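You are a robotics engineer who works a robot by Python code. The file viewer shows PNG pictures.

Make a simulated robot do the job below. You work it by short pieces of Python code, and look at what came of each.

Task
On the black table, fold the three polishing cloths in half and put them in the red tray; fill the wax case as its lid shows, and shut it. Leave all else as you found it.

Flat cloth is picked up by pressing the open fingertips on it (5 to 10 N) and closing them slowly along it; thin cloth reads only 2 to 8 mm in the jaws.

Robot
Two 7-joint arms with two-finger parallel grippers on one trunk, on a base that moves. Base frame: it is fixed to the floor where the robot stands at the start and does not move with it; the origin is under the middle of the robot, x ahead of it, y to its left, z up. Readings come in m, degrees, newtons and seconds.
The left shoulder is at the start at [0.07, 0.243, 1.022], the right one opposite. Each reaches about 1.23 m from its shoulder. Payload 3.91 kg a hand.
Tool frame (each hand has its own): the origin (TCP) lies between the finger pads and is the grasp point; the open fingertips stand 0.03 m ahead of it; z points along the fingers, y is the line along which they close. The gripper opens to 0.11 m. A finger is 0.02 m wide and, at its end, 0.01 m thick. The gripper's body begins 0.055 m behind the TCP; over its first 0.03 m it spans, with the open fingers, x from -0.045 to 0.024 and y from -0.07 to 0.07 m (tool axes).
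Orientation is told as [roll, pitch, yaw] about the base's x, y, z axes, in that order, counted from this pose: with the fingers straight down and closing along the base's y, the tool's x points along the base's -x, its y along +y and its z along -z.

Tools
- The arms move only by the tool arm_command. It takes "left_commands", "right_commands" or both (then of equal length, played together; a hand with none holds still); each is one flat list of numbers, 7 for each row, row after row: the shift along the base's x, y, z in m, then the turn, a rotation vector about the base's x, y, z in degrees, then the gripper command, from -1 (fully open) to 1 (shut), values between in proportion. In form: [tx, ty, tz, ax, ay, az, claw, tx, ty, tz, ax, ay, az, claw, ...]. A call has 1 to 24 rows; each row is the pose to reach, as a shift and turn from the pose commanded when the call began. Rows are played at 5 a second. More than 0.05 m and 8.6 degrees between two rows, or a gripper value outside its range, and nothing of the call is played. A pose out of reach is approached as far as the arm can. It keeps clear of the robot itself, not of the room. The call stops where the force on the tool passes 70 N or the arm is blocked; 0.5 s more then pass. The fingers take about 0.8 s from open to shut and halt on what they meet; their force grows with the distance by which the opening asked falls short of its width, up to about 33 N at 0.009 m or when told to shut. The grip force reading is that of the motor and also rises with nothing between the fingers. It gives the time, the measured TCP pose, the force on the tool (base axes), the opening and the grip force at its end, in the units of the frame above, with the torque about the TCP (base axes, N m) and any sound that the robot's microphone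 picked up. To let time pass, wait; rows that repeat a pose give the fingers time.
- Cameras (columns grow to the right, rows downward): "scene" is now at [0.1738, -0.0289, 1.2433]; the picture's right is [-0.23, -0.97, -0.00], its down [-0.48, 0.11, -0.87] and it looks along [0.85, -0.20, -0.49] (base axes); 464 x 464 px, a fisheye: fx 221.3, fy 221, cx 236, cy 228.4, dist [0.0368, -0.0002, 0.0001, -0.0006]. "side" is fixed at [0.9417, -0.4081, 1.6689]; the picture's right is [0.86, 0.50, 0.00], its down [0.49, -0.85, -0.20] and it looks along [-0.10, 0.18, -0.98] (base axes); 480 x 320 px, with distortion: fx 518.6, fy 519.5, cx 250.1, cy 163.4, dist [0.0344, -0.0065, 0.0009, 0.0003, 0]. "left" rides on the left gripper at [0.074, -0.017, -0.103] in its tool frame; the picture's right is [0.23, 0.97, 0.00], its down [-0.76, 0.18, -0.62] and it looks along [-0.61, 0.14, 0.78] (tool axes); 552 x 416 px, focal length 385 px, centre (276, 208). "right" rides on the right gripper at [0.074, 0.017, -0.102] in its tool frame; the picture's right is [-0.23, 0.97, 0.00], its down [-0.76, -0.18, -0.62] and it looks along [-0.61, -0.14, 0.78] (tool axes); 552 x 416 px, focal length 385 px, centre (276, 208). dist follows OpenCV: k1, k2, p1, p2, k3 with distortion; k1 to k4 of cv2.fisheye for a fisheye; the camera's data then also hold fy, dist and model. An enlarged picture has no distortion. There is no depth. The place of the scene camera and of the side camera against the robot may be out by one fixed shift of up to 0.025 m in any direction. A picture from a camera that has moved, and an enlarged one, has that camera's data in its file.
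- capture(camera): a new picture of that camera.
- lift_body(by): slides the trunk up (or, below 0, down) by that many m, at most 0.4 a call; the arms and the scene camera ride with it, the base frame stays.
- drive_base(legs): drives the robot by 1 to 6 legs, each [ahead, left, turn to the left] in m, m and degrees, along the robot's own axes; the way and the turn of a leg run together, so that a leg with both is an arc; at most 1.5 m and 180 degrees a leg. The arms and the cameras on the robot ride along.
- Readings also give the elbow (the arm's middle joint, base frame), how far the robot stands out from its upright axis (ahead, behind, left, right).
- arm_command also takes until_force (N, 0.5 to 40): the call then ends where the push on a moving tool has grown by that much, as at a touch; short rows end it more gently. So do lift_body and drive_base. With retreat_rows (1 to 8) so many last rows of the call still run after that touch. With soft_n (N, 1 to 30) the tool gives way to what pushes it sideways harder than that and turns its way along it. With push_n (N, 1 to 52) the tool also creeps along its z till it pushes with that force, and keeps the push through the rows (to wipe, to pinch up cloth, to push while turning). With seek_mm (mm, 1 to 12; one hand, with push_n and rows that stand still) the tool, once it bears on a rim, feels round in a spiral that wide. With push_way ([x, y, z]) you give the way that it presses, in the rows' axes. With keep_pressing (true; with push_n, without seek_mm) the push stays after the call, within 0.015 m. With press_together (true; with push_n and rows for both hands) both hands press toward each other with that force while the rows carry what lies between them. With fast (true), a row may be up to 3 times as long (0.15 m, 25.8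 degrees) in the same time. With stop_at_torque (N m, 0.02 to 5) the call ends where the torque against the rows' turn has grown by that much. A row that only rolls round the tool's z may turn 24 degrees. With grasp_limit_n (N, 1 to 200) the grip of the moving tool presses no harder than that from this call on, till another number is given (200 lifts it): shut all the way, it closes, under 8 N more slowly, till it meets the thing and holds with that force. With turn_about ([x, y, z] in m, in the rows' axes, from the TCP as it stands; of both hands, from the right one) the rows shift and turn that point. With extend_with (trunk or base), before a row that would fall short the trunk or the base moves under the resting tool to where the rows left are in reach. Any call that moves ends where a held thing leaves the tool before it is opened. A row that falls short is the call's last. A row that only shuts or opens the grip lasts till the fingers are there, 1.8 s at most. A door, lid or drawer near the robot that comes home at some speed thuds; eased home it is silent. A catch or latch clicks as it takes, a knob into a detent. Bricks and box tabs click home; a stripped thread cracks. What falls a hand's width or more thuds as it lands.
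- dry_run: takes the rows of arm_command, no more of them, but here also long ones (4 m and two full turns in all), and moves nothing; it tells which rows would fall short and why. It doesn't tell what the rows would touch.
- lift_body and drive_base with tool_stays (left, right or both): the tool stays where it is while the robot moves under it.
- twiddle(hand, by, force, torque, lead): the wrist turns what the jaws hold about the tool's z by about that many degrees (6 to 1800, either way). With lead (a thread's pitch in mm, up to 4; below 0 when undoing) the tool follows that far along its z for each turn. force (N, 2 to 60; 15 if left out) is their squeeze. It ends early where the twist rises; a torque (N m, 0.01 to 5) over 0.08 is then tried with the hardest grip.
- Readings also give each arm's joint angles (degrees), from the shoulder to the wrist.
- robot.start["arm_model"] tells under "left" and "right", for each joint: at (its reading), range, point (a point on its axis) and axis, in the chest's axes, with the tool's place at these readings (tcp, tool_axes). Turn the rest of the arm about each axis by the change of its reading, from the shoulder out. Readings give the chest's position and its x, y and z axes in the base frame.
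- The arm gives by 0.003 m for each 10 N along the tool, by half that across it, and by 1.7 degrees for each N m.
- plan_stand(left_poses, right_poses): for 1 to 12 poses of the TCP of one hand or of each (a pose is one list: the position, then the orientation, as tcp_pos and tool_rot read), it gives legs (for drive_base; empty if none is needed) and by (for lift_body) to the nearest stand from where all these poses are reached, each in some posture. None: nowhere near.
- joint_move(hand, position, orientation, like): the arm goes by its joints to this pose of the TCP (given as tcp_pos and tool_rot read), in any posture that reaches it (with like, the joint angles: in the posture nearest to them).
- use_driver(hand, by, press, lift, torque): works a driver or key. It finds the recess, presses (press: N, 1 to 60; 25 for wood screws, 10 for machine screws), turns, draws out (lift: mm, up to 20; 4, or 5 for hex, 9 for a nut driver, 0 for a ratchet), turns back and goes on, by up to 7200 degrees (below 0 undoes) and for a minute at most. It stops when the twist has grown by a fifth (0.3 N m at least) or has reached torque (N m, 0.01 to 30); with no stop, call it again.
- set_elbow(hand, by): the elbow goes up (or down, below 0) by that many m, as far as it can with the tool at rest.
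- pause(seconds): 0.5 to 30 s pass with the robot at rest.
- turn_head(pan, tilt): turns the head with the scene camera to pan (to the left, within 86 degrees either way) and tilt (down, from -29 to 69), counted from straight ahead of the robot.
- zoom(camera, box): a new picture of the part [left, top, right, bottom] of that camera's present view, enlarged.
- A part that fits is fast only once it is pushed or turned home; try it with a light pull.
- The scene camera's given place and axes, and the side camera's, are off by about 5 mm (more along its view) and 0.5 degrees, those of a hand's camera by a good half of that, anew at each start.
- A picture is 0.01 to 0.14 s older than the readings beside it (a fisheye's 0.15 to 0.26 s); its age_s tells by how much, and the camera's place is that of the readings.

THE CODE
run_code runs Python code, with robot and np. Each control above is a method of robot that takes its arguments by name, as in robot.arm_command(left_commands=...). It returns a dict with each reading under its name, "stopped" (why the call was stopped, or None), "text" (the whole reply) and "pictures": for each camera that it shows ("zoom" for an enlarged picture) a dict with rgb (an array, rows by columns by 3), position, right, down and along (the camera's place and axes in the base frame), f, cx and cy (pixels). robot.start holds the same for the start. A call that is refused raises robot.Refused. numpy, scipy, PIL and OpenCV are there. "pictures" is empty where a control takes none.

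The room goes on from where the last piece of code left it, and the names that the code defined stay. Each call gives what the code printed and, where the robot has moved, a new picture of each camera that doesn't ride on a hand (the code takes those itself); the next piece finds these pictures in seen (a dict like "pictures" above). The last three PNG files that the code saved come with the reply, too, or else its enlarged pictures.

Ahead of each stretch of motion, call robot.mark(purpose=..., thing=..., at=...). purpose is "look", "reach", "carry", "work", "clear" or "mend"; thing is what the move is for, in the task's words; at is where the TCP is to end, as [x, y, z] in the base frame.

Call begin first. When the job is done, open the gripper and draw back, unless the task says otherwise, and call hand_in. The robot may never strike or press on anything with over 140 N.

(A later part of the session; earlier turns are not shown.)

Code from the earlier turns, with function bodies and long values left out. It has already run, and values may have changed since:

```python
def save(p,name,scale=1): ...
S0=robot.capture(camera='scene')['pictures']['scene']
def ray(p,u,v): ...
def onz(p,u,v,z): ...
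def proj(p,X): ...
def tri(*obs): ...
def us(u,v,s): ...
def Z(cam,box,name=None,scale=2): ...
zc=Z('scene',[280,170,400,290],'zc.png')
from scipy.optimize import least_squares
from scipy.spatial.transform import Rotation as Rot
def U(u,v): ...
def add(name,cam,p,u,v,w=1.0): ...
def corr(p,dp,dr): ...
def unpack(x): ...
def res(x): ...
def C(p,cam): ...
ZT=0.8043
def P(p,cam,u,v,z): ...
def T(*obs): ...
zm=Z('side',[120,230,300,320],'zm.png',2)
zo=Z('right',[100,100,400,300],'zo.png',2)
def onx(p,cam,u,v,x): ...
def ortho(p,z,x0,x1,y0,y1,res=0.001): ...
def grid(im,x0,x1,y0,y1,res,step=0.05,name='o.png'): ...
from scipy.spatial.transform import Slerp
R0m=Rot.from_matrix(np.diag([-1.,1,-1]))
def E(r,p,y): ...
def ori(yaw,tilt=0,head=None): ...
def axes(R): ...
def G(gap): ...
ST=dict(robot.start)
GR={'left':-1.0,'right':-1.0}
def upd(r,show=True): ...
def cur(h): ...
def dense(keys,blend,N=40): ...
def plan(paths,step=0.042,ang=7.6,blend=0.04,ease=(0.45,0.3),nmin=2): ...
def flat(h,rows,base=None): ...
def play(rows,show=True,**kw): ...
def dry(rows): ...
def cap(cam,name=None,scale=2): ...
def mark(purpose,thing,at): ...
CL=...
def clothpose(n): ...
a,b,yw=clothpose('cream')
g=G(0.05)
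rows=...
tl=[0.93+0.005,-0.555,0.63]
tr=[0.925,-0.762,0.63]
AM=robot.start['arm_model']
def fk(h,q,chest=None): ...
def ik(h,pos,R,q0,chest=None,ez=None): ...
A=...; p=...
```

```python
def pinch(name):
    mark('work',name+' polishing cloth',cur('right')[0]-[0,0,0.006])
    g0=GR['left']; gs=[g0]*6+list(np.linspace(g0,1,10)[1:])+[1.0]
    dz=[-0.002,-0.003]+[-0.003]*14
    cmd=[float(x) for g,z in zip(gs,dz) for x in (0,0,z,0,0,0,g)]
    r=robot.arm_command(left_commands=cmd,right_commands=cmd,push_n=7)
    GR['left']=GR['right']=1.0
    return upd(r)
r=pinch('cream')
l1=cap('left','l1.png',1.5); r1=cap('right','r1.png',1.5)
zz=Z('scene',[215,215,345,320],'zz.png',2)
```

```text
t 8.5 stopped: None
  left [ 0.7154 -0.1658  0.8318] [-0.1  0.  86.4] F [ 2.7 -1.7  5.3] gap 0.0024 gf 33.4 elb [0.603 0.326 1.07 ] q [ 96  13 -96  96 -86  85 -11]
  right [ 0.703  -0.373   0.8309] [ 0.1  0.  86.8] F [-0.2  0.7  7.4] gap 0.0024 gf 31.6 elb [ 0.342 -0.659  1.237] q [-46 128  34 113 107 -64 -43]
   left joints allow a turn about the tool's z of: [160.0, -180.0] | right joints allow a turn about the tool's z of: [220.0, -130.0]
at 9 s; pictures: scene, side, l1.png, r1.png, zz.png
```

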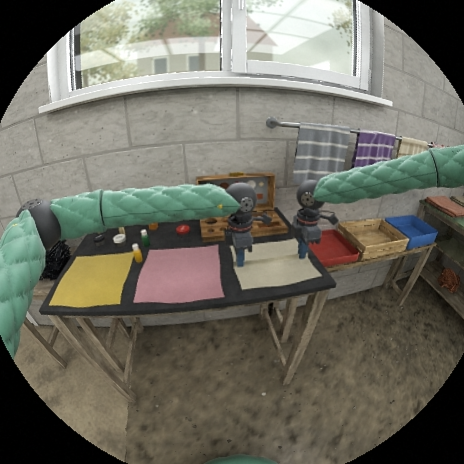

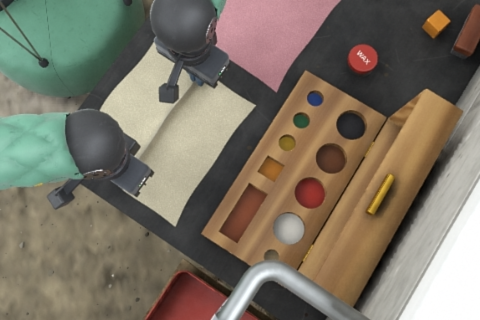

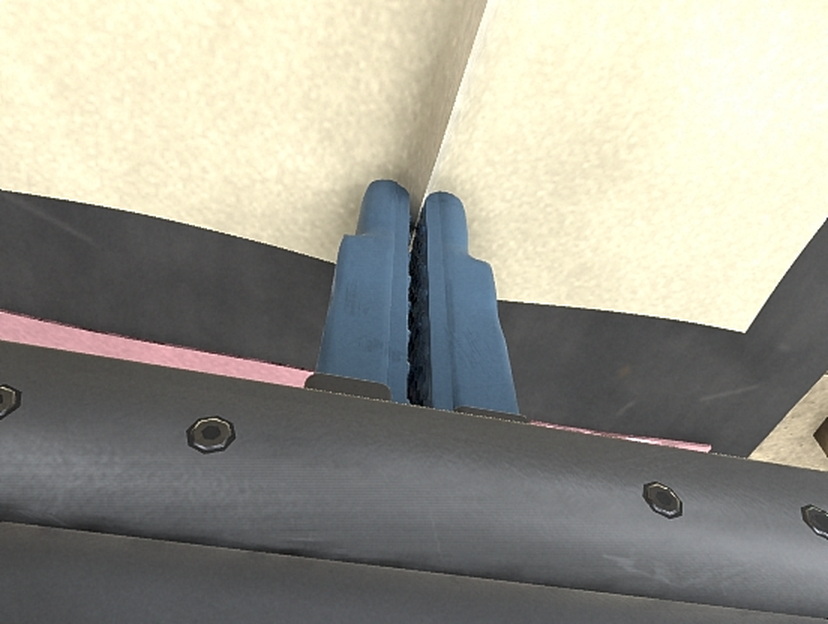

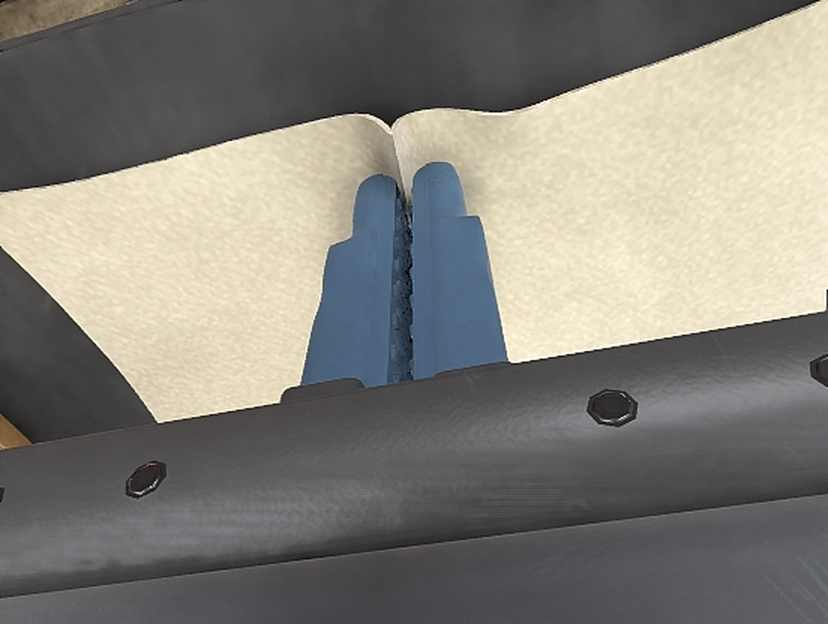

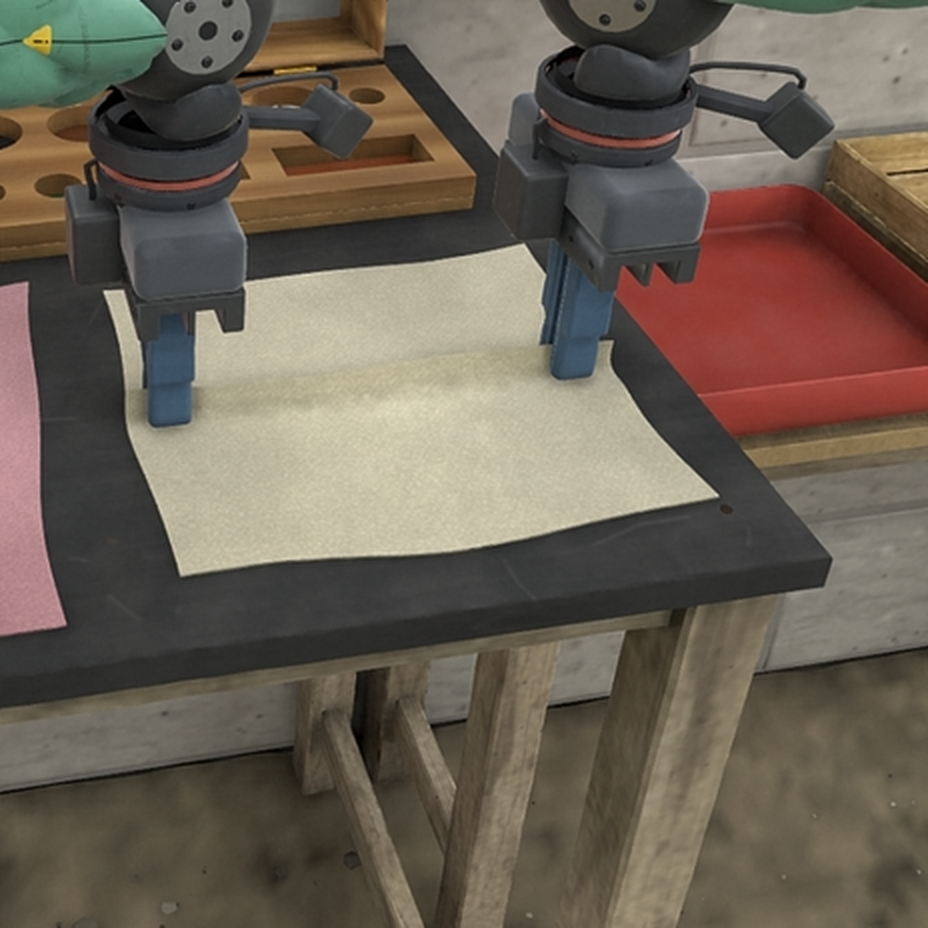

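```python
mark('work','cream polishing cloth',cur('right')[0]+[0,0,0.15])
r=upd(robot.lift_body(by=0.15))
print(ST['chest position'])
l1=cap('left','l1.png',1.5); r1=cap('right','r1.png',1.5)
zz=Z('scene',[205,200,355,350],'zz.png',2)
```

```text
t 11.0 stopped: None
  left [ 0.7157 -0.1658  0.9774] [ 0.2  0.1 86.5] F [-0.2 -0.3  0. ] gap 0.0024 gf 33.0 elb [0.603 0.327 1.219] q [ 96  13 -96  96 -86  84 -11]
  right [ 0.7038 -0.3729  0.9773] [ 0.2 -0.1 86.8] F [ 0.3  0.1 -0.3] gap 0.0024 gf 31.9 elb [ 0.342 -0.659  1.386] q [-47 128  34 113 107 -64 -42]
[0.0121, -0.004, 1.1705]
at 12 s; pictures: scene, side, l1.png, r1.png, zz.png
```

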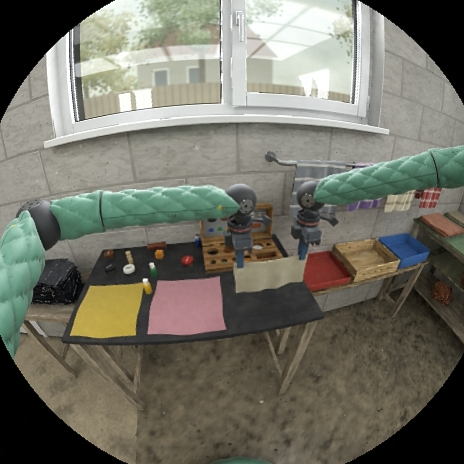

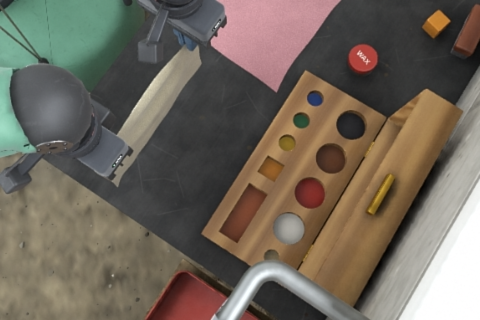

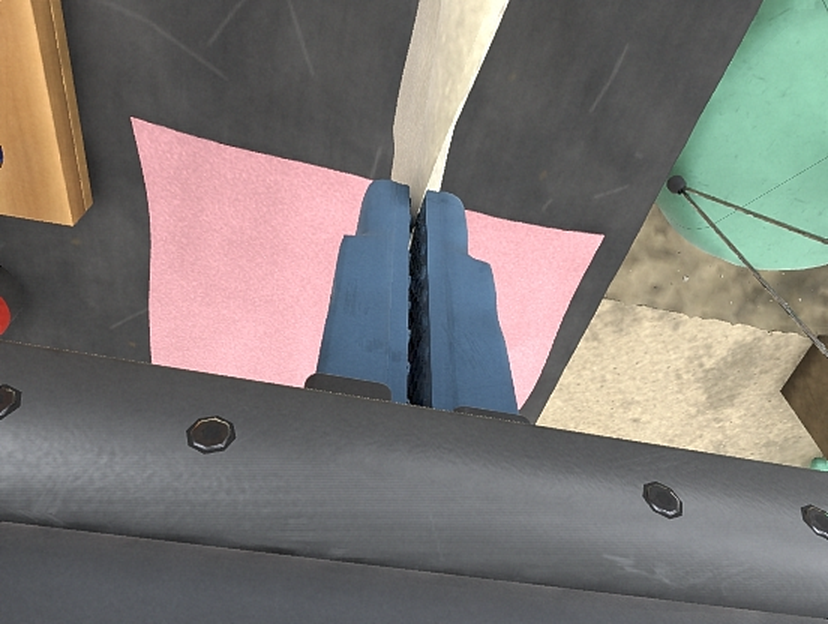

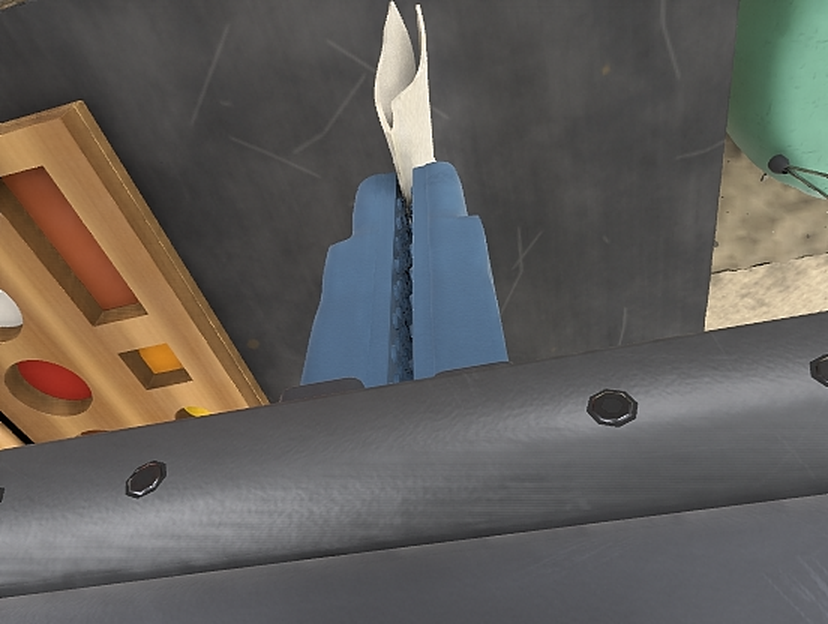

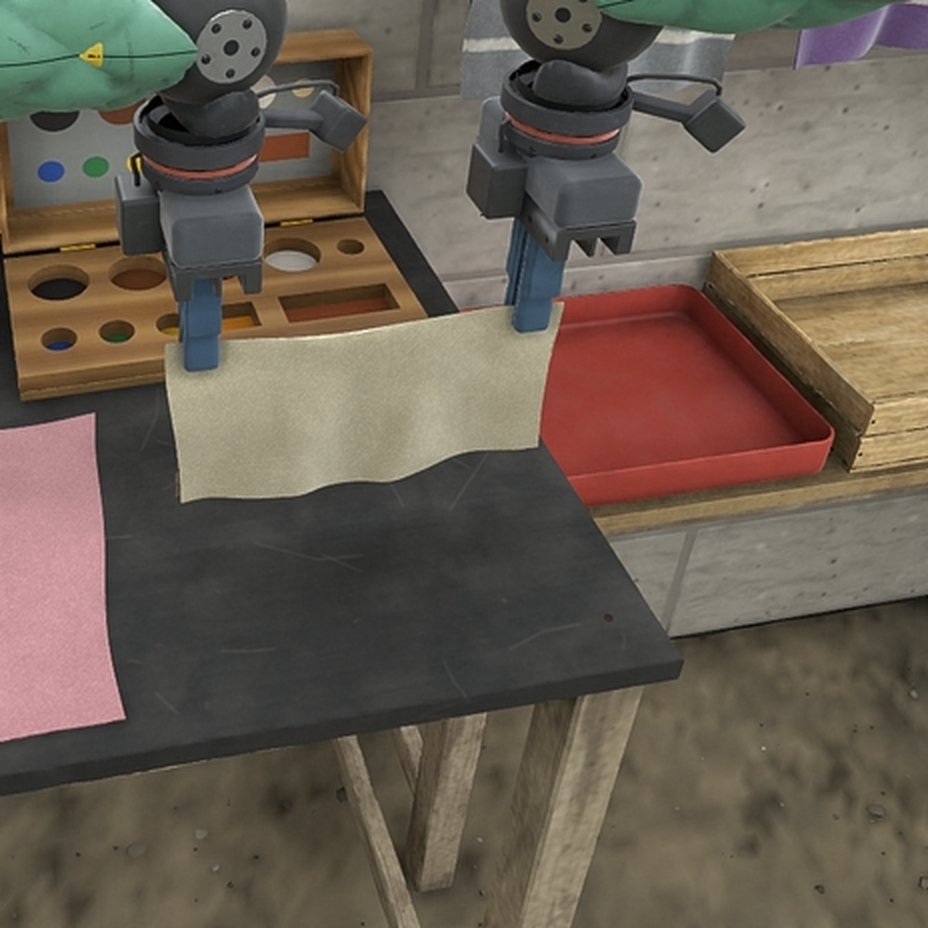

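```python
zz_prev=zz
mark('carry','cream polishing cloth',cur('right')[0]+[0.12,-0.38,0])
r=upd(robot.drive_base(legs=[[0.12,-0.38,0]]))
print(ST['robot x, y, heading'],ST['chest position'])
r1=cap('right','r1.png',1.5); l1=cap('left','l1.png',1.5)
zt1=Z('scene',[170,260,320,410],'zz.png',2)
```

```text
t 15.1 stopped: None
  left [ 0.8329 -0.5515  0.9795] [ 0.2  0.2 86.4] F [ 0.1 -0.6 -0.1] gap 0.0024 gf 33.2 elb [ 0.722 -0.059  1.219] q [ 96  13 -96  96 -85  84 -11]
  right [ 0.8203 -0.7586  0.9786] [ 0.1  0.  86.7] F [0.3 0.7 0. ] gap 0.0024 gf 31.7 elb [ 0.459 -1.045  1.387] q [-46 128  34 113 107 -64 -42]
[0.1187, -0.3879, -0.3] [0.13, -0.3885, 1.1707]
at 16 s; pictures: scene, side, r1.png, l1.png, zz.png
```

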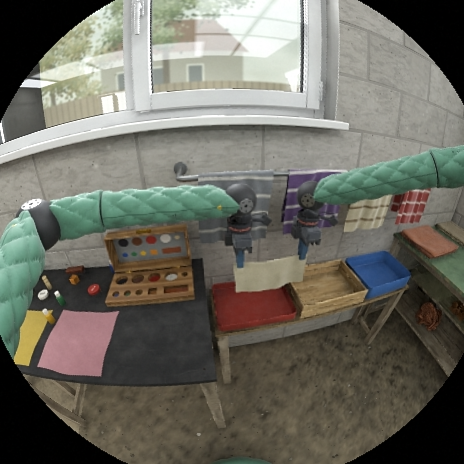

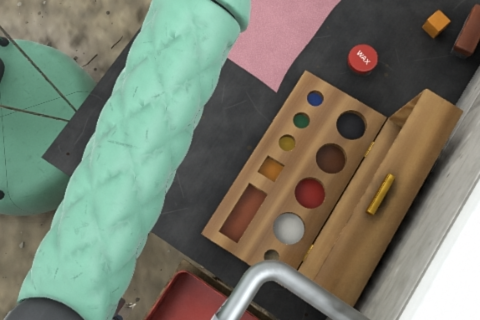

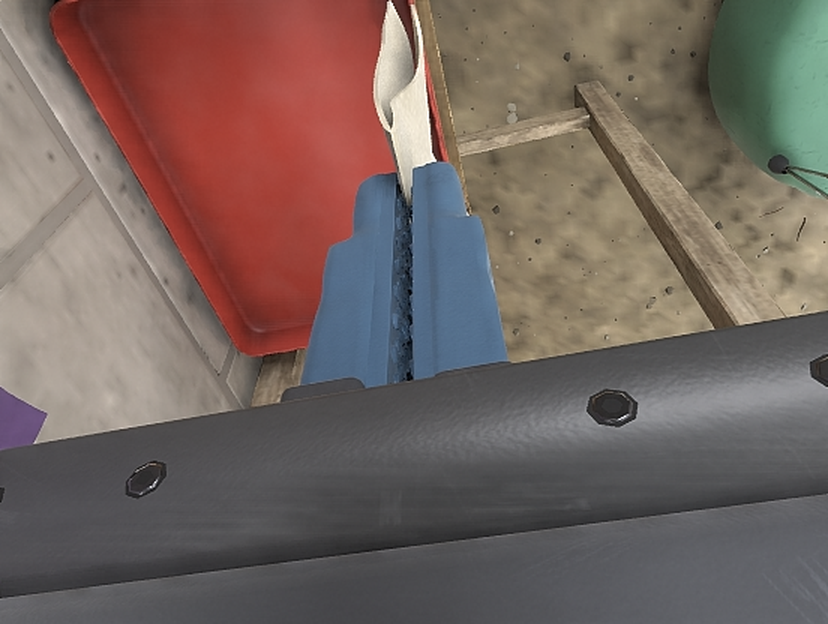

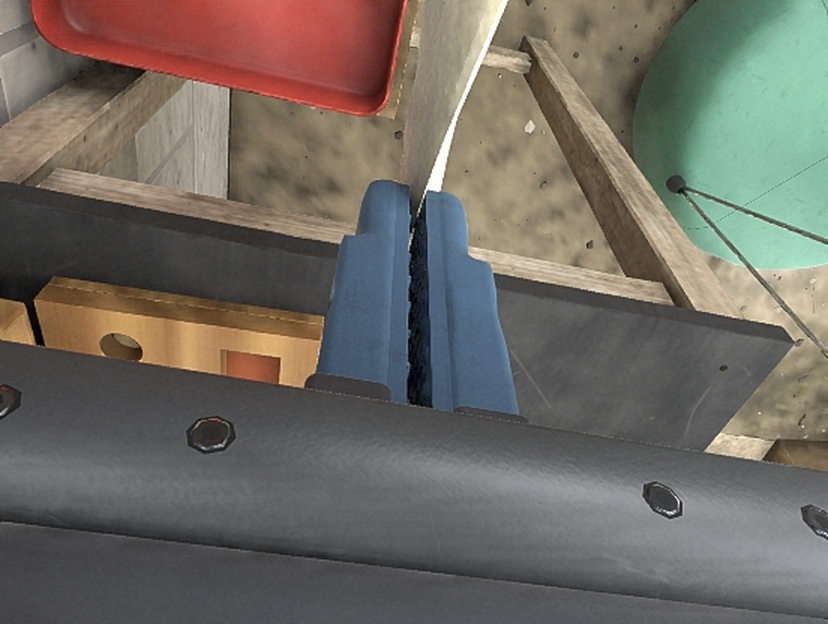

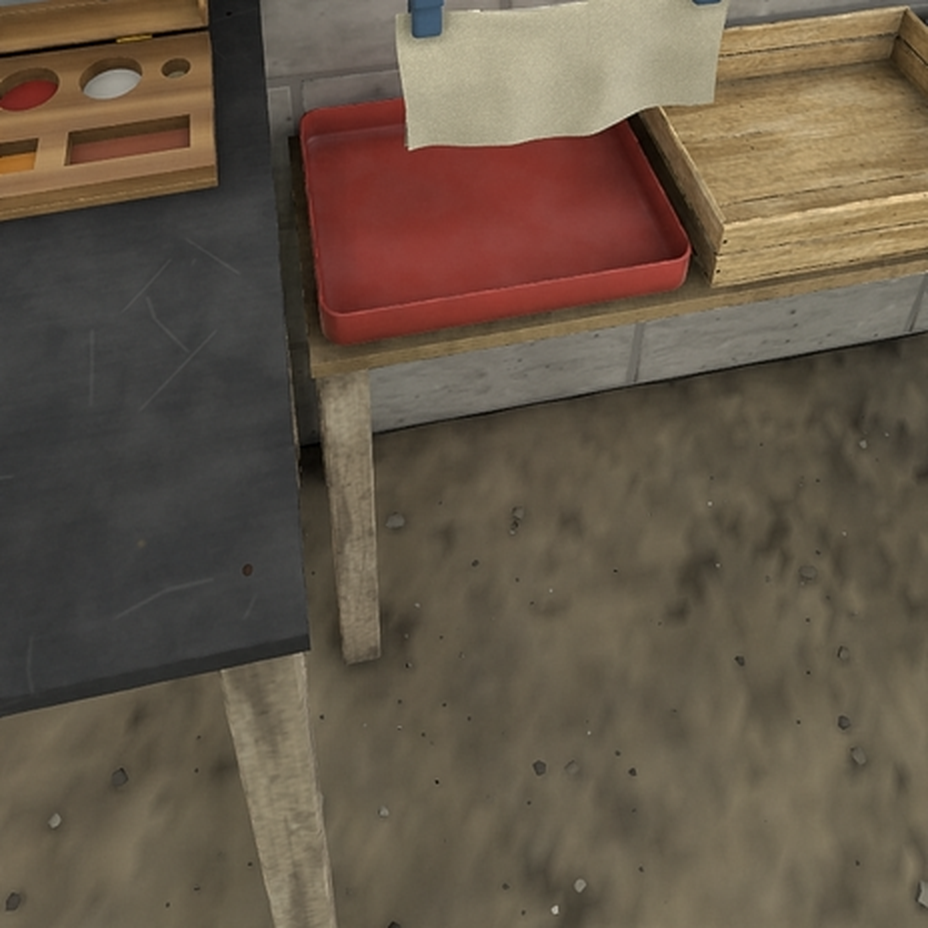

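```python
def k15(u,v): return (u*2/1.5,v*2/1.5)
print('check dauber hole',P(zt1,'scene',176,68,0.8276),P(l1,'left',*k15(122,346),0.8276),'table NR',P(zt1,'scene',308,637,ZT),P(l1,'left',*k15(795,344),ZT))
print('NL rim',T((zt1,'scene',327,311),(l1,'left',*k15(376,113)),(zm,'side',332,320),(zo,'right',808,299)))
print('FL rim',T((zt1,'scene',305,113),(l1,'left',*k15(37,20)),(r1,'right',*k15(247,354))))
print('NR rim',T((zt1,'scene',688,254),(zc,'scene',535,615),(zz_prev,'scene',831,436)))
print('FR rim',T((r1,'right',*k15(51,10)),(zc,'scene',355,461),(zz_prev,'scene',692,286)))
print('near bottom NR',T((zt1,'scene',682,284),(zc,'scene',524,657),(zz_prev,'scene',822,468)))
print('crate',T((zt1,'scene',724,226),(zc,'scene',585,573),(zz_prev,'scene',872,405)))
print('wall foot',P(zt1,'scene',380,430,0),P(zt1,'scene',920,334,0),P(zo,'right',690,136,0),P(zo,'right',130,230,0))
zq=Z('scene',[40,150,230,340],'zq.png',2)
```

```text
check dauber hole [ 0.9763 -0.371   0.8276] [ 0.9768 -0.3744  0.8276] table NR [ 0.5546 -0.4207  0.8043] [ 0.5588 -0.4226  0.8043]
NL rim (array([ 0.8427, -0.4714,  0.6446]), [0.0046, 0.0034, 0.0022, 0.0061])
FL rim (array([ 1.0859, -0.4907,  0.6391]), [0.0053, 0.0043, 0.0056])
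NR rim (array([ 0.827 , -0.7975,  0.6462]), [0.0002, 0.0003, 0.0004])
FR rim (array([ 1.0662, -0.8198,  0.6412]), [0.0056, 0.0035, 0.0022])
near bottom NR (array([ 0.8219, -0.7948,  0.6114]), [0.0006, 0.0009, 0.0004])
crate (array([ 0.8203, -0.8225,  0.6846]), [0.0007, 0.0008, 0.0005])
wall foot [ 1.1037 -0.5604  0.    ] [ 1.0513 -1.4065  0.    ] [ 1.0801 -0.5481  0.    ] [ 1.0565 -1.0237  0.    ]
at 16 s; pictures: zq.png
```

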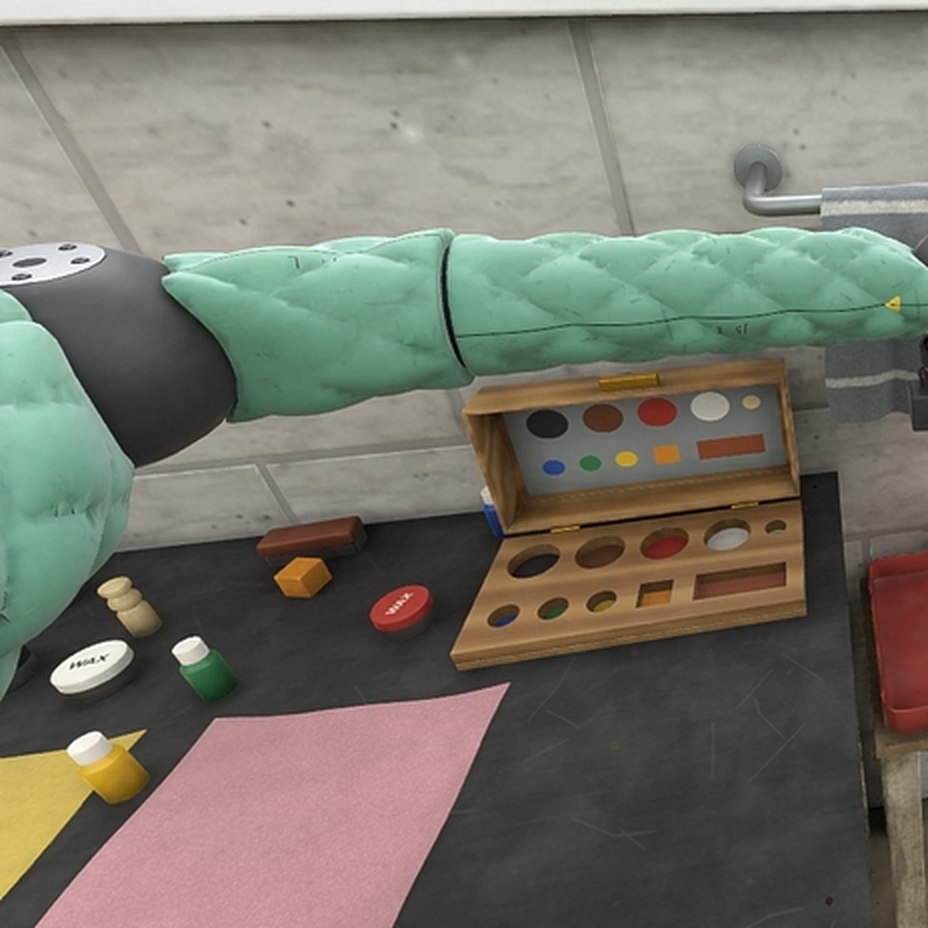

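```python
TY=-3.3; uu=np.array([np.cos(np.radians(TY)),np.sin(np.radians(TY)),0]); vv=np.array([-uu[1],uu[0],0])
TC=np.array([0.955,-0.657,0])
def traypose(x,z,tilt,g=None,sep=0.2075):
    "fingertips at x along the tray, height z"
    R=ori(90+TY,tilt,TY); zt_=axes(R)[:,2]
    c_=TC+uu*(x-TC[0])+[0,0,z]-0.03*zt_
    return {'left':(c_+vv*sep/2,R,g),'right':(c_-vv*sep/2,R,g)}
def both(*kps): return {h:[k[h] for k in kps] for h in('left','right')}
kp=[traypose(0.90,0.81,22),traypose(1.025,0.735,35)]
rows=plan(both(*kp),blend=0.07); dry(rows)
for p,R,g in rows['right']: print((p+0.03*axes(R)[:,2]).round(3),'wrist',(p-0.19*axes(R)[:,2]).round(3))
```

```text
9 rows: right hand would fall short: row 9 (row 9: joint 1, 2 at its end (1 is at the shoulder); short by 0.014 m and 1.0 degrees; another posture of the arm reaches the last pose; with extend_with the robot looks for a place from which the rows are in reach)
[ 0.829 -0.758  0.932] wrist [ 0.819 -0.758  1.152]
[ 0.845 -0.758  0.903] wrist [ 0.817 -0.757  1.121]
[ 0.864 -0.758  0.866] wrist [ 0.815 -0.755  1.081]
[ 0.888 -0.758  0.832] wrist [ 0.816 -0.754  1.04 ]
[ 0.916 -0.759  0.802] wrist [ 0.827 -0.754  1.003]
[ 0.949 -0.761  0.777] wrist [ 0.847 -0.755  0.971]
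[ 0.985 -0.763  0.755] wrist [ 0.87  -0.756  0.943]
[ 1.008 -0.764  0.741] wrist [ 0.886 -0.757  0.924]
[ 1.019 -0.765  0.735] wrist [ 0.893 -0.757  0.915]
at 16 s; pictures: scene, side
```

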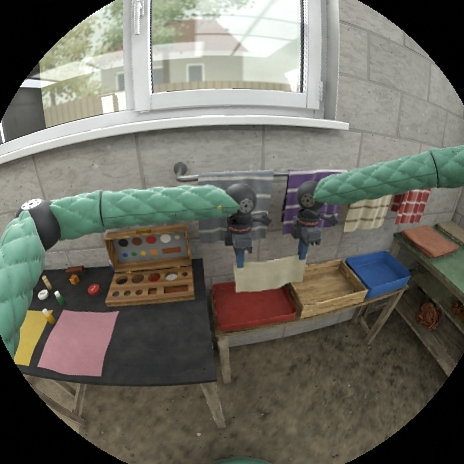

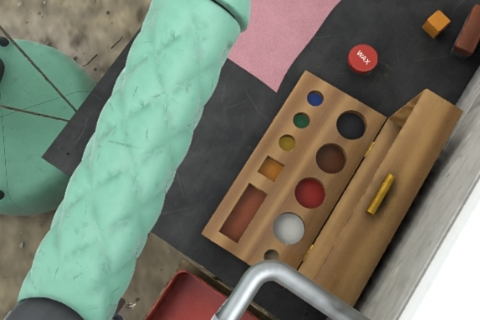

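```python
cp=np.array(ST['chest position']); ca=np.array(ST['chest axes']).T
kk=[traypose(1.025,0.735,35),traypose(0.97,0.66,30),traypose(0.905,0.617,25)]
def fore_clear(p):
    # clearance of forearm (radius .05) to the table slab
    best=9
    for s in np.linspace(0,1,30):
        x=p[5]+(p[3]-p[5])*s
        dy=max(0,(-0.4176-0.058*(x[0]-0.553))-x[1]); dz=max(0,x[2]-0.805); dx=max(0,0.555-x[0])
        best=min(best,np.sqrt(dx*dx+dy*dy+dz*dz)-0.05)
    return round(best,3)
for d in ([0,0,0],[0,0,-0.08],[0,0,-0.15],[0,0,-0.22],[0.08,0,0],[0.08,0,-0.08],[0.08,0,-0.15],[0.08,0.08,0]):
    print(d)
    for k in (kk[0],kk[2]):
        q,e=ik('right',k['right'][0],k['right'][1],np.array(ST['right_joint angles']),(cp+d,ca))
        o='  R %s %.1f'%(q.round(),e)
        for ez in (None,1.12):
            q,e=ik('left',k['left'][0],k['left'][1],np.array(ST['left_joint angles']),(cp+d,ca),ez); p,A=fk('left',q,(cp+d,ca))
            o+=' | L %s %.1f ez %.2f clr %s'%(q.round(),e,p[3,2],fore_clear(p))
        print(o)
```

```text
[0, 0, 0]
  R [-66. 147.  19.  96.  42. -21.  17.] 13.6 | L [  84.    6. -111.   77. -129.   60.   -4.] 0.0 ez 1.10 clr 0.097 | L [  86.    5. -114.   77. -127.   58.   -2.] 0.0 ez 1.12 clr 0.099
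  R [-66. 147.  11. 106.  33. -16.  28.] 61.1 | L [  77.    8. -112.   84. -129.   62.    1.] 0.0 ez 1.03 clr 0.011 | L [  87.    2. -127.   84. -121.   52.    9.] 0.0 ez 1.12 clr 0.029
[0, 0, -0.08]
  R [-66. 137.  34.  99.  58. -33.  -9.] 0.0 | L [  89.    8. -108.   81. -125.   64.   -6.] 0.0 ez 1.07 clr 0.092 | L [  95.    5. -117.   81. -120.   58.   -2.] 0.0 ez 1.12 clr 0.099
  R [-66. 144.  18. 106.  48. -25.  12.] 0.0 | L [  82.    9. -110.   89. -125.   66.    0.] 0.0 ez 1.00 clr 0.004 | L [  95.    2. -128.   89. -114.   52.   10.] 0.0 ez 1.12 clr 0.029
[0, 0, -0.15]
  R [-64. 132.  42. 101.  64. -40. -20.] 0.0 | L [  93.    9. -106.   83. -121.   66.   -8.] 0.0 ez 1.04 clr 0.087 | L [ 102.    5. -119.   83. -112.   57.   -2.] 0.0 ez 1.12 clr 0.099
  R [-66. 131.  33. 110.  60. -39. -11.] 0.0 | L [  86.   11. -108.   93. -121.   69.   -1.] 0.0 ez 0.98 clr -0.002 | L [ 103.    2. -129.   93. -108.   51.    9.] 0.0 ez 1.12 clr 0.029
[0, 0, -0.22]
  R [-57. 132.  40. 102.  72. -42. -24.] 0.0 | L [  97.    9. -104.   84. -117.   69.  -10.] 0.0 ez 1.01 clr 0.082 | L [ 110.    4. -122.   84. -104.   55.   -4.] 0.0 ez 1.12 clr 0.099
  R [-62. 127.  38. 112.  67. -45. -19.] 0.0 | L [  91.   12. -105.   95. -117.   72.   -2.] 0.0 ez 0.95 clr -0.008 | L [ 111.    1. -130.   95. -100.   49.    7.] 0.0 ez 1.12 clr 0.029
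[0.08, 0, 0]
  R [-66. 140.  23. 106.  34. -31.  19.] 0.0 | L [  84.    9. -110.   89. -134.   67.    4.] 0.0 ez 1.10 clr 0.095 | L [  86.    8. -113.   89. -132.   65.    6.] 0.0 ez 1.12 clr 0.097
  R [-66. 147.   8. 113.  20. -22.  41.] 40.1 | L [  76.    9. -113.   94. -134.   68.    8.] 0.0 ez 1.02 clr 0.007 | L [  87.    3. -127.   94. -127.   57.   18.] 0.0 ez 1.12 clr 0.027
[0.08, 0, -0.08]
  R [-66. 128.  37. 110.  49. -40.  -6.] 0.0 | L [  89.   10. -108.   93. -129.   70.    2.] 0.0 ez 1.07 clr 0.09 | L [  95.    8. -115.   93. -125.   64.    7.] 0.0 ez 1.12 clr 0.097
  R [-66. 135.  21. 116.  40. -34.  13.] 0.0 | L [  81.   11. -110.   99. -129.   72.    8.] 0.0 ez 0.99 clr 0.001 | L [  95.    3. -127.   99. -120.   57.   19.] 0.0 ez 1.12 clr 0.027
[0.08, 0, -0.15]
  R [-62. 124.  42. 112.  57. -46. -15.] 0.0 | L [  93.   11. -105.   95. -124.   72.    0.] 0.0 ez 1.04 clr 0.086 | L [ 102.    8. -116.   95. -118.   63.    6.] 0.0 ez 1.12 clr 0.097
  R [-66. 123.  34. 120.  52. -45.  -7.] 0.0 | L [  86.   12. -108.  103. -125.   74.    7.] 0.0 ez 0.97 clr -0.005 | L [ 103.    3. -127.  103. -114.   56.   18.] 0.0 ez 1.12 clr 0.027
[0.08, 0.08, 0]
  R [-66. 131.  24. 103.  38. -27.   6.] 0.0 | L [  84.    0. -111.   81. -131.   66.    4.] 0.0 ez 1.10 clr 0.095 | L [  86.   -0. -114.   81. -129.   64.    6.] 0.0 ez 1.12 clr 0.097
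  R [-66. 147.   2. 109.   7. -19.  53.] 22.6 | L [  76.    1. -113.   86. -131.   68.    9.] 0.0 ez 1.03 clr 0.008 | L [  87.   -6. -128.   86. -121.   57.   18.] 0.0 ez 1.12 clr 0.027
at 16 s; pictures: none, as the robot has not moved
```

```python
TC=np.array([0.955,-0.663,0])
far=traypose(1.025,0.735,35)
mark('carry','cream polishing cloth',far['right'][0])
r=upd(robot.lift_body(by=-0.11))
rows=plan(both(traypose(0.92,0.795,22),far),blend=0.07); d=dry(rows)
if 'every row' in d['text']:
    r=play(rows)
    r1=cap('right','r1.png',1.5); l1=cap('left','l1.png',1.5)
    zz=Z('scene',[170,220,330,380],'zz.png',2)
```

```text
t 17.7 stopped: None
  left [ 0.8326 -0.552   0.8702] [ 0.2  0.1 86.4] F [ 0.1 -0.4 -0.1] gap 0.0024 gf 32.8 elb [ 0.723 -0.059  1.108] q [ 95  13 -96  96 -86  85 -11]
  right [ 0.8199 -0.7594  0.8689] [ 0.1 -0.1 86.7] F [ 0.2  0.6 -0.5] gap 0.0024 gf 32.2 elb [ 0.459 -1.045  1.277] q [-47 127  34 113 107 -64 -42]
8 rows: every row is in reach
t 19.9 stopped: None
  left [ 1.0141 -0.5628  0.7585] [-35.   -0.1  86.6] F [-0.5 -1.4 -0.7] gap 0.0024 gf 33.2 elb [ 0.73  -0.103  1.066] q [  92    8 -107   83 -124   65   -5]
  right [ 1.0023 -0.7687  0.7582] [-34.9  -0.1  86.8] F [-0.1 -0.6 -0.3] gap 0.0024 gf 32.0 elb [ 0.552 -1.001  1.212] q [-63 134  35 101  60 -35 -13]
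   left joints allow a turn about the tool's z of: [180.0, -210.0] | right joints allow a turn about the tool's z of: [180.0, -170.0]
at 21 s; pictures: scene, side, r1.png, l1.png, zz.png
```

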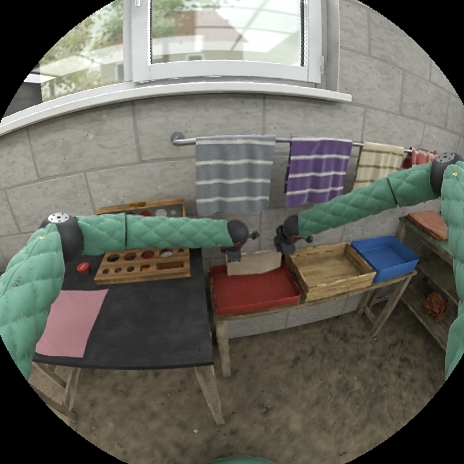

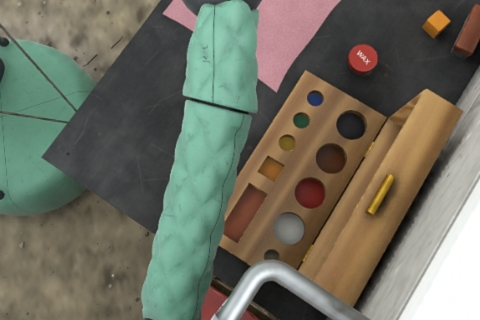

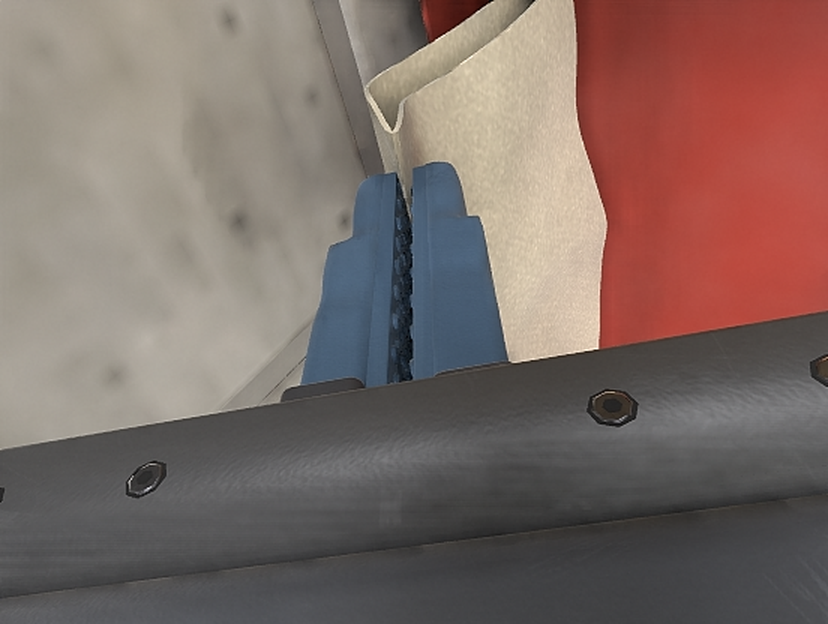

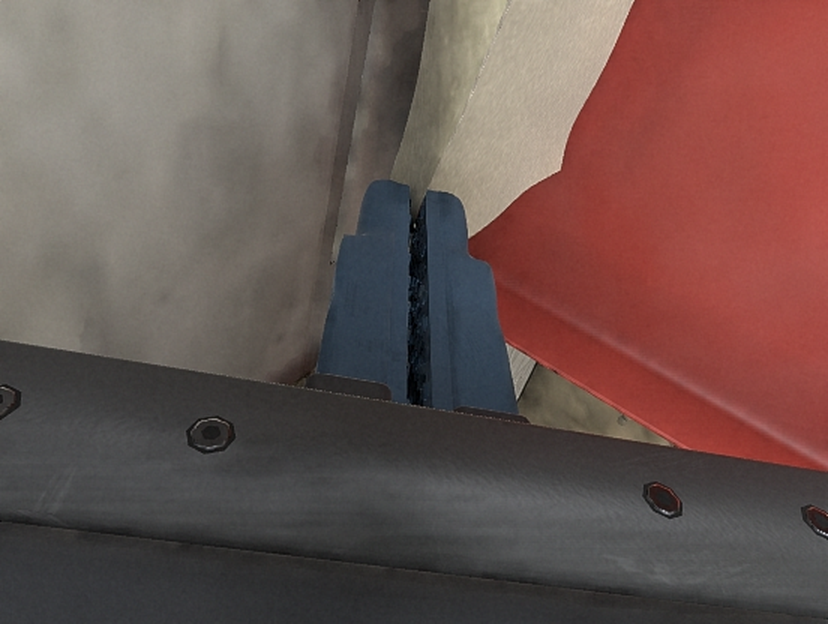

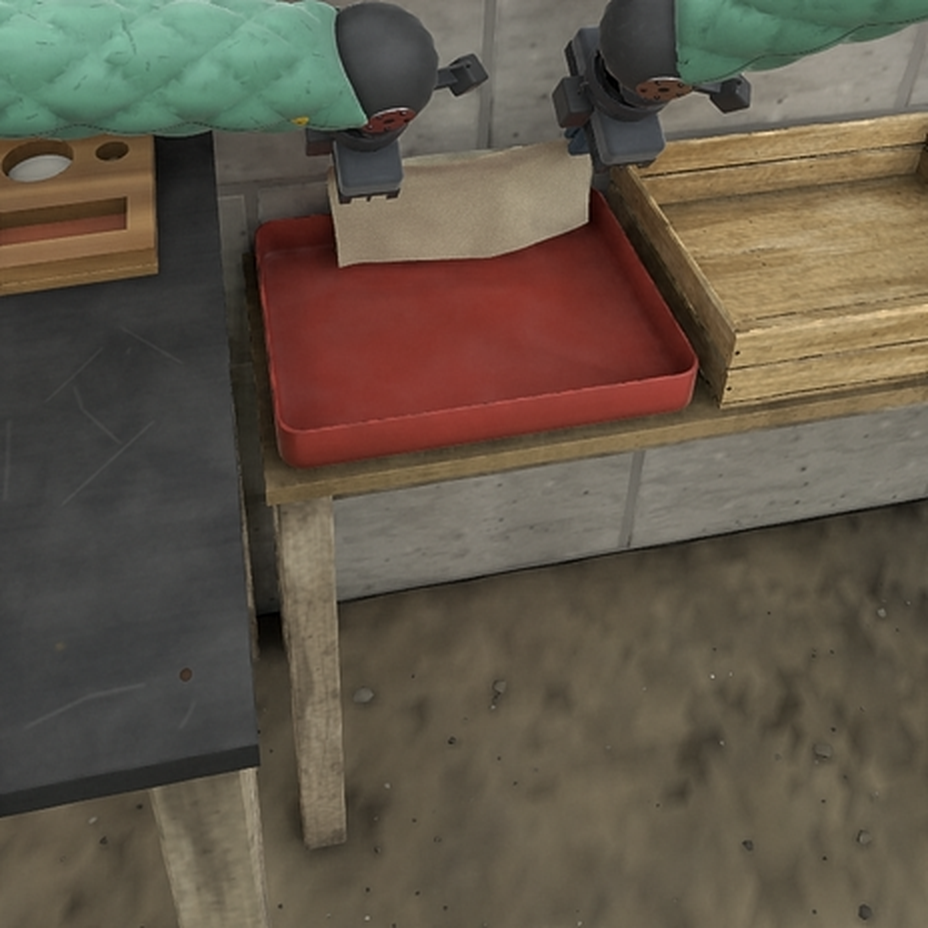

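```python
print('bottom corner',T((zz,'scene',339,266),(l1,'left',*k15(562,171))))
end=traypose(0.905,0.622,25)
mark('carry','cream polishing cloth',end['right'][0])
r=upd(robot.set_elbow(hand='left',by=0.09))
rows=plan(both(traypose(0.995,0.693,33),traypose(0.945,0.645,28),end),blend=0.05,step=0.018); d=dry(rows)
q,e=ik('left',end['left'][0],end['left'][1],np.array(ST['left_joint angles'])); p,A=fk('left',q); print(q.round(),p[3],fore_clear(p))
if 'every row' in d['text'] and fore_clear(p)>0.02:
    r=play(rows)
    r1=cap('right','r1.png',1.5); l1=cap('left','l1.png',1.5)
    zz=Z('scene',[170,220,330,380],'zz.png',2)
```

```text
bottom corner (array([ 1.0281, -0.5513,  0.6291]), [0.001, 0.001])
t 22.0 stopped: None
  left [ 1.0141 -0.5623  0.7579] [-34.9   0.   86.6] F [-0.6 -1.5 -0.5] gap 0.0024 gf 33.5 elb [ 0.722 -0.145  1.158] q [ 102    3 -123   83 -114   54    2]
  right [ 1.0026 -0.7689  0.7581] [-34.9  -0.1  86.8] F [ 0.1 -0.7 -0.5] gap 0.0024 gf 31.7 elb [ 0.552 -1.001  1.211] q [-63 134  35 101  60 -35 -13]
11 rows: every row is in reach
[  96.    3. -125.   91. -113.   55.    8.] [ 0.7324 -0.1447  1.1004] 0.031
t 24.9 stopped: None
  left [ 0.8987 -0.556   0.6491] [-25.1  -0.2  86.8] F [-0.2 -1.9 -0.4] gap 0.0024 gf 33.3 elb [ 0.729 -0.143  1.112] q [  98    3 -125   92 -114   55    9]
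  right [ 0.8861 -0.7637  0.6491] [-25.1  -0.1  86.5] F [ 0.4  0.8 -0.5] gap 0.0024 gf 32.3 elb [ 0.556 -1.004  1.192] q [-66 134  28 109  55 -34  -4]
   left joints allow a turn about the tool's z of: [180.0, -210.0] | right joints allow a turn about the tool's z of: [170.0, -180.0]
at 25 s; pictures: scene, side, r1.png, l1.png, zz.png
```

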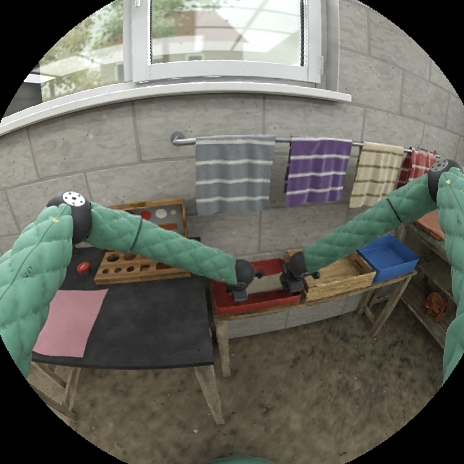

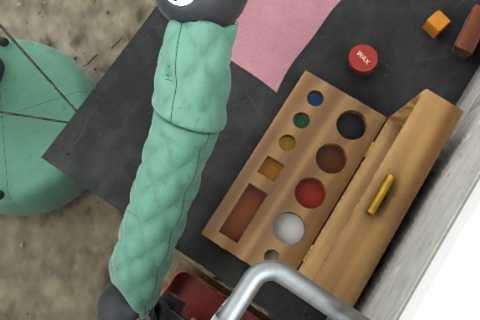

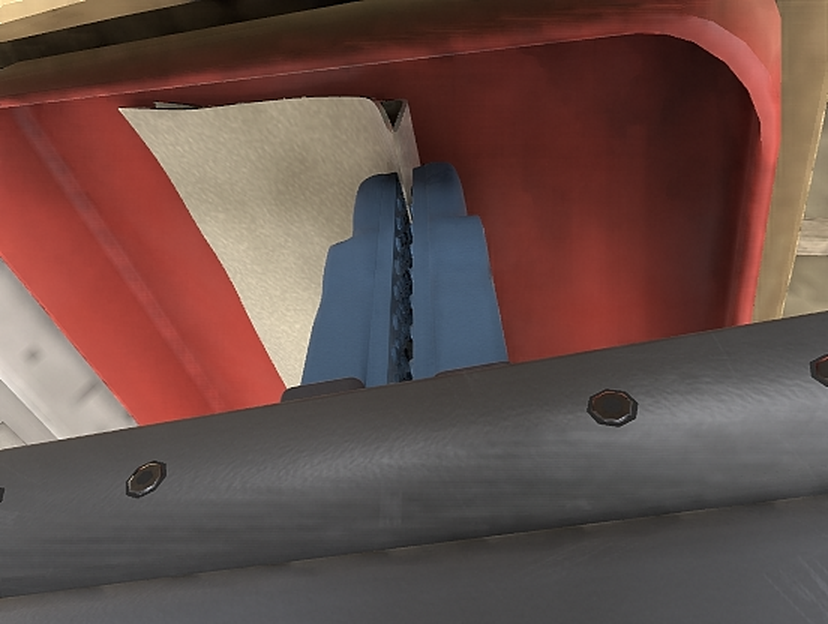

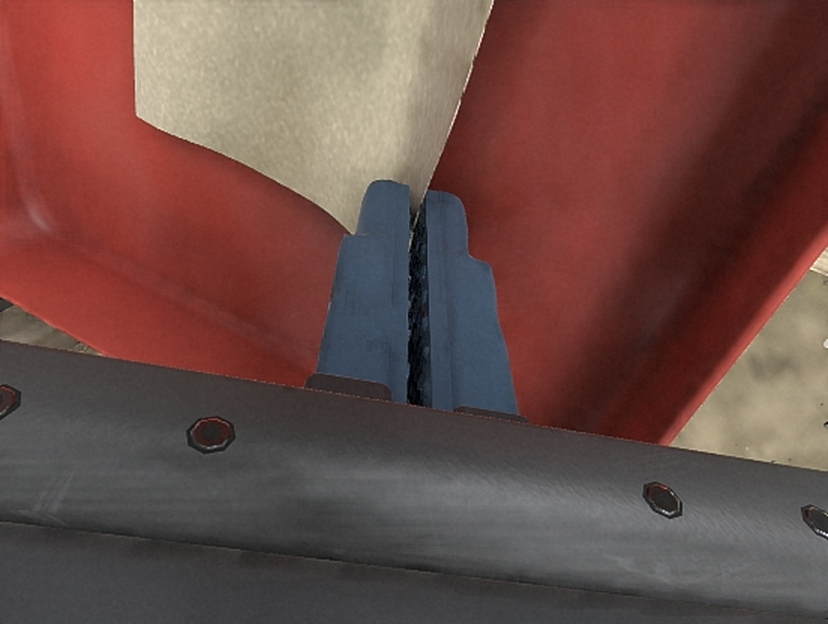

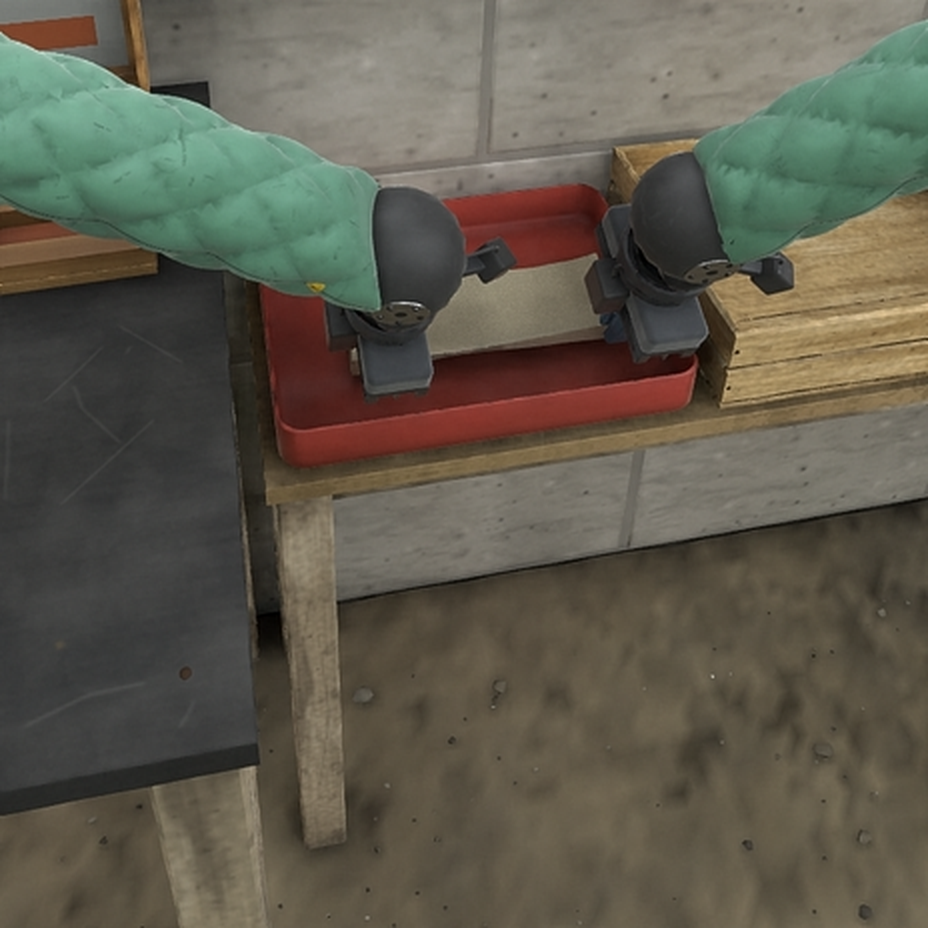

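```python
def release_and_rise(name,x,z,top,gend):
    "open a little while easing back, then rise to 'top' poses"
    k1=traypose(x-0.003,z+0.001,25,G(0.012)); k2=traypose(x-0.008,z+0.004,25,G(0.026))
    pre={h:[k1[h],k2[h]] for h in('left','right')}
    sv={h:(ST[h+'_tcp_pos'],ST[h+'_tool_rot'],GR[h]) for h in pre}
    for h in pre: ST[h+'_tcp_pos']=k2[h][0]; ST[h+'_tool_rot']=k2[h][1].as_euler('xyz',degrees=True); GR[h]=k2[h][2]
    rows=plan(both(traypose(x-0.045,z+0.065,22,G(0.035)),top),blend=0.06)
    for h in pre: ST[h+'_tcp_pos'],ST[h+'_tool_rot'],GR[h]=sv[h]
    rows={h:pre[h]+rows[h] for h in pre}
    mark('clear',name+' polishing cloth',top['right'][0])
    return rows
a,b,yw=clothpose('pink'); print(yw)
dy=0.63
top={'left':(np.array([a[0],a[1]-dy-0.04,0.895]),ori(yw),G(0.05)),'right':(np.array([b[0],b[1]-dy-0.04,0.895]),ori(yw),G(0.05))}
rows=release_and_rise('cream',0.905,0.622,top,G(0.05))
d=dry(rows)
q=np.array(ST['left_joint angles'])
for p_,R_,g_ in rows['left']:
    q,e=ik('left',p_,R_,q); p,A=fk('left',q); print(p_.round(3),q.round(),fore_clear(p),p[3].round(2))
cp=np.array(ST['chest position']); ca=np.array(ST['chest axes']).T
for z in (0.831,0.98):
    q,e=ik('right',np.array([*b,z]),ori(yw),np.array(ST['right_joint angles']),(cp+[0,dy,0],ca)); print(q.round(),e)
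```

```text
84.86827163575543
11 rows: every row is in reach
[ 0.895 -0.556  0.65 ] [  97.    3. -125.   91. -113.   55.    8.] 0.032 [ 0.73 -0.15  1.1 ]
[ 0.89  -0.555  0.653] [  97.    3. -125.   92. -113.   55.    9.] 0.035 [ 0.73 -0.15  1.11]
[ 0.881 -0.555  0.669] [  98.    4. -125.   94. -112.   56.    8.] 0.048 [ 0.73 -0.14  1.12]
[ 0.865 -0.554  0.697] [ 101.    5. -123.   96. -109.   57.    8.] 0.07 [ 0.73 -0.13  1.14]
[ 0.844 -0.553  0.731] [ 103.    6. -122.  100. -105.   59.    7.] 0.1 [ 0.72 -0.12  1.16]
[ 0.822 -0.551  0.765] [ 105.    7. -119.  102.  -98.   61.    3.] 0.131 [ 0.72 -0.11  1.18]
[ 0.8   -0.549  0.798] [ 106.    9. -116.  104.  -92.   64.    0.] 0.162 [ 0.71 -0.1   1.2 ]
[ 0.778 -0.548  0.831] [ 108.   10. -113.  105.  -86.   66.   -2.] 0.193 [ 0.71 -0.09  1.21]
[ 0.757 -0.546  0.864] [ 109.   11. -111.  106.  -80.   69.   -4.] 0.223 [ 0.7  -0.08  1.22]
[ 0.743 -0.545  0.885] [ 110.   12. -109.  107.  -77.   71.   -5.] 0.243 [ 0.7  -0.07  1.23]
[ 0.736 -0.545  0.895] [ 110.   12. -108.  107.  -75.   72.   -5.] 0.252 [ 0.7  -0.07  1.23]
[-47. 125.  33. 127.  98. -61. -27.] 0.002744566376383761
[-38. 121.  42. 125. 110. -76. -32.] 0.00278192073978194
at 25 s; pictures: scene, side
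```

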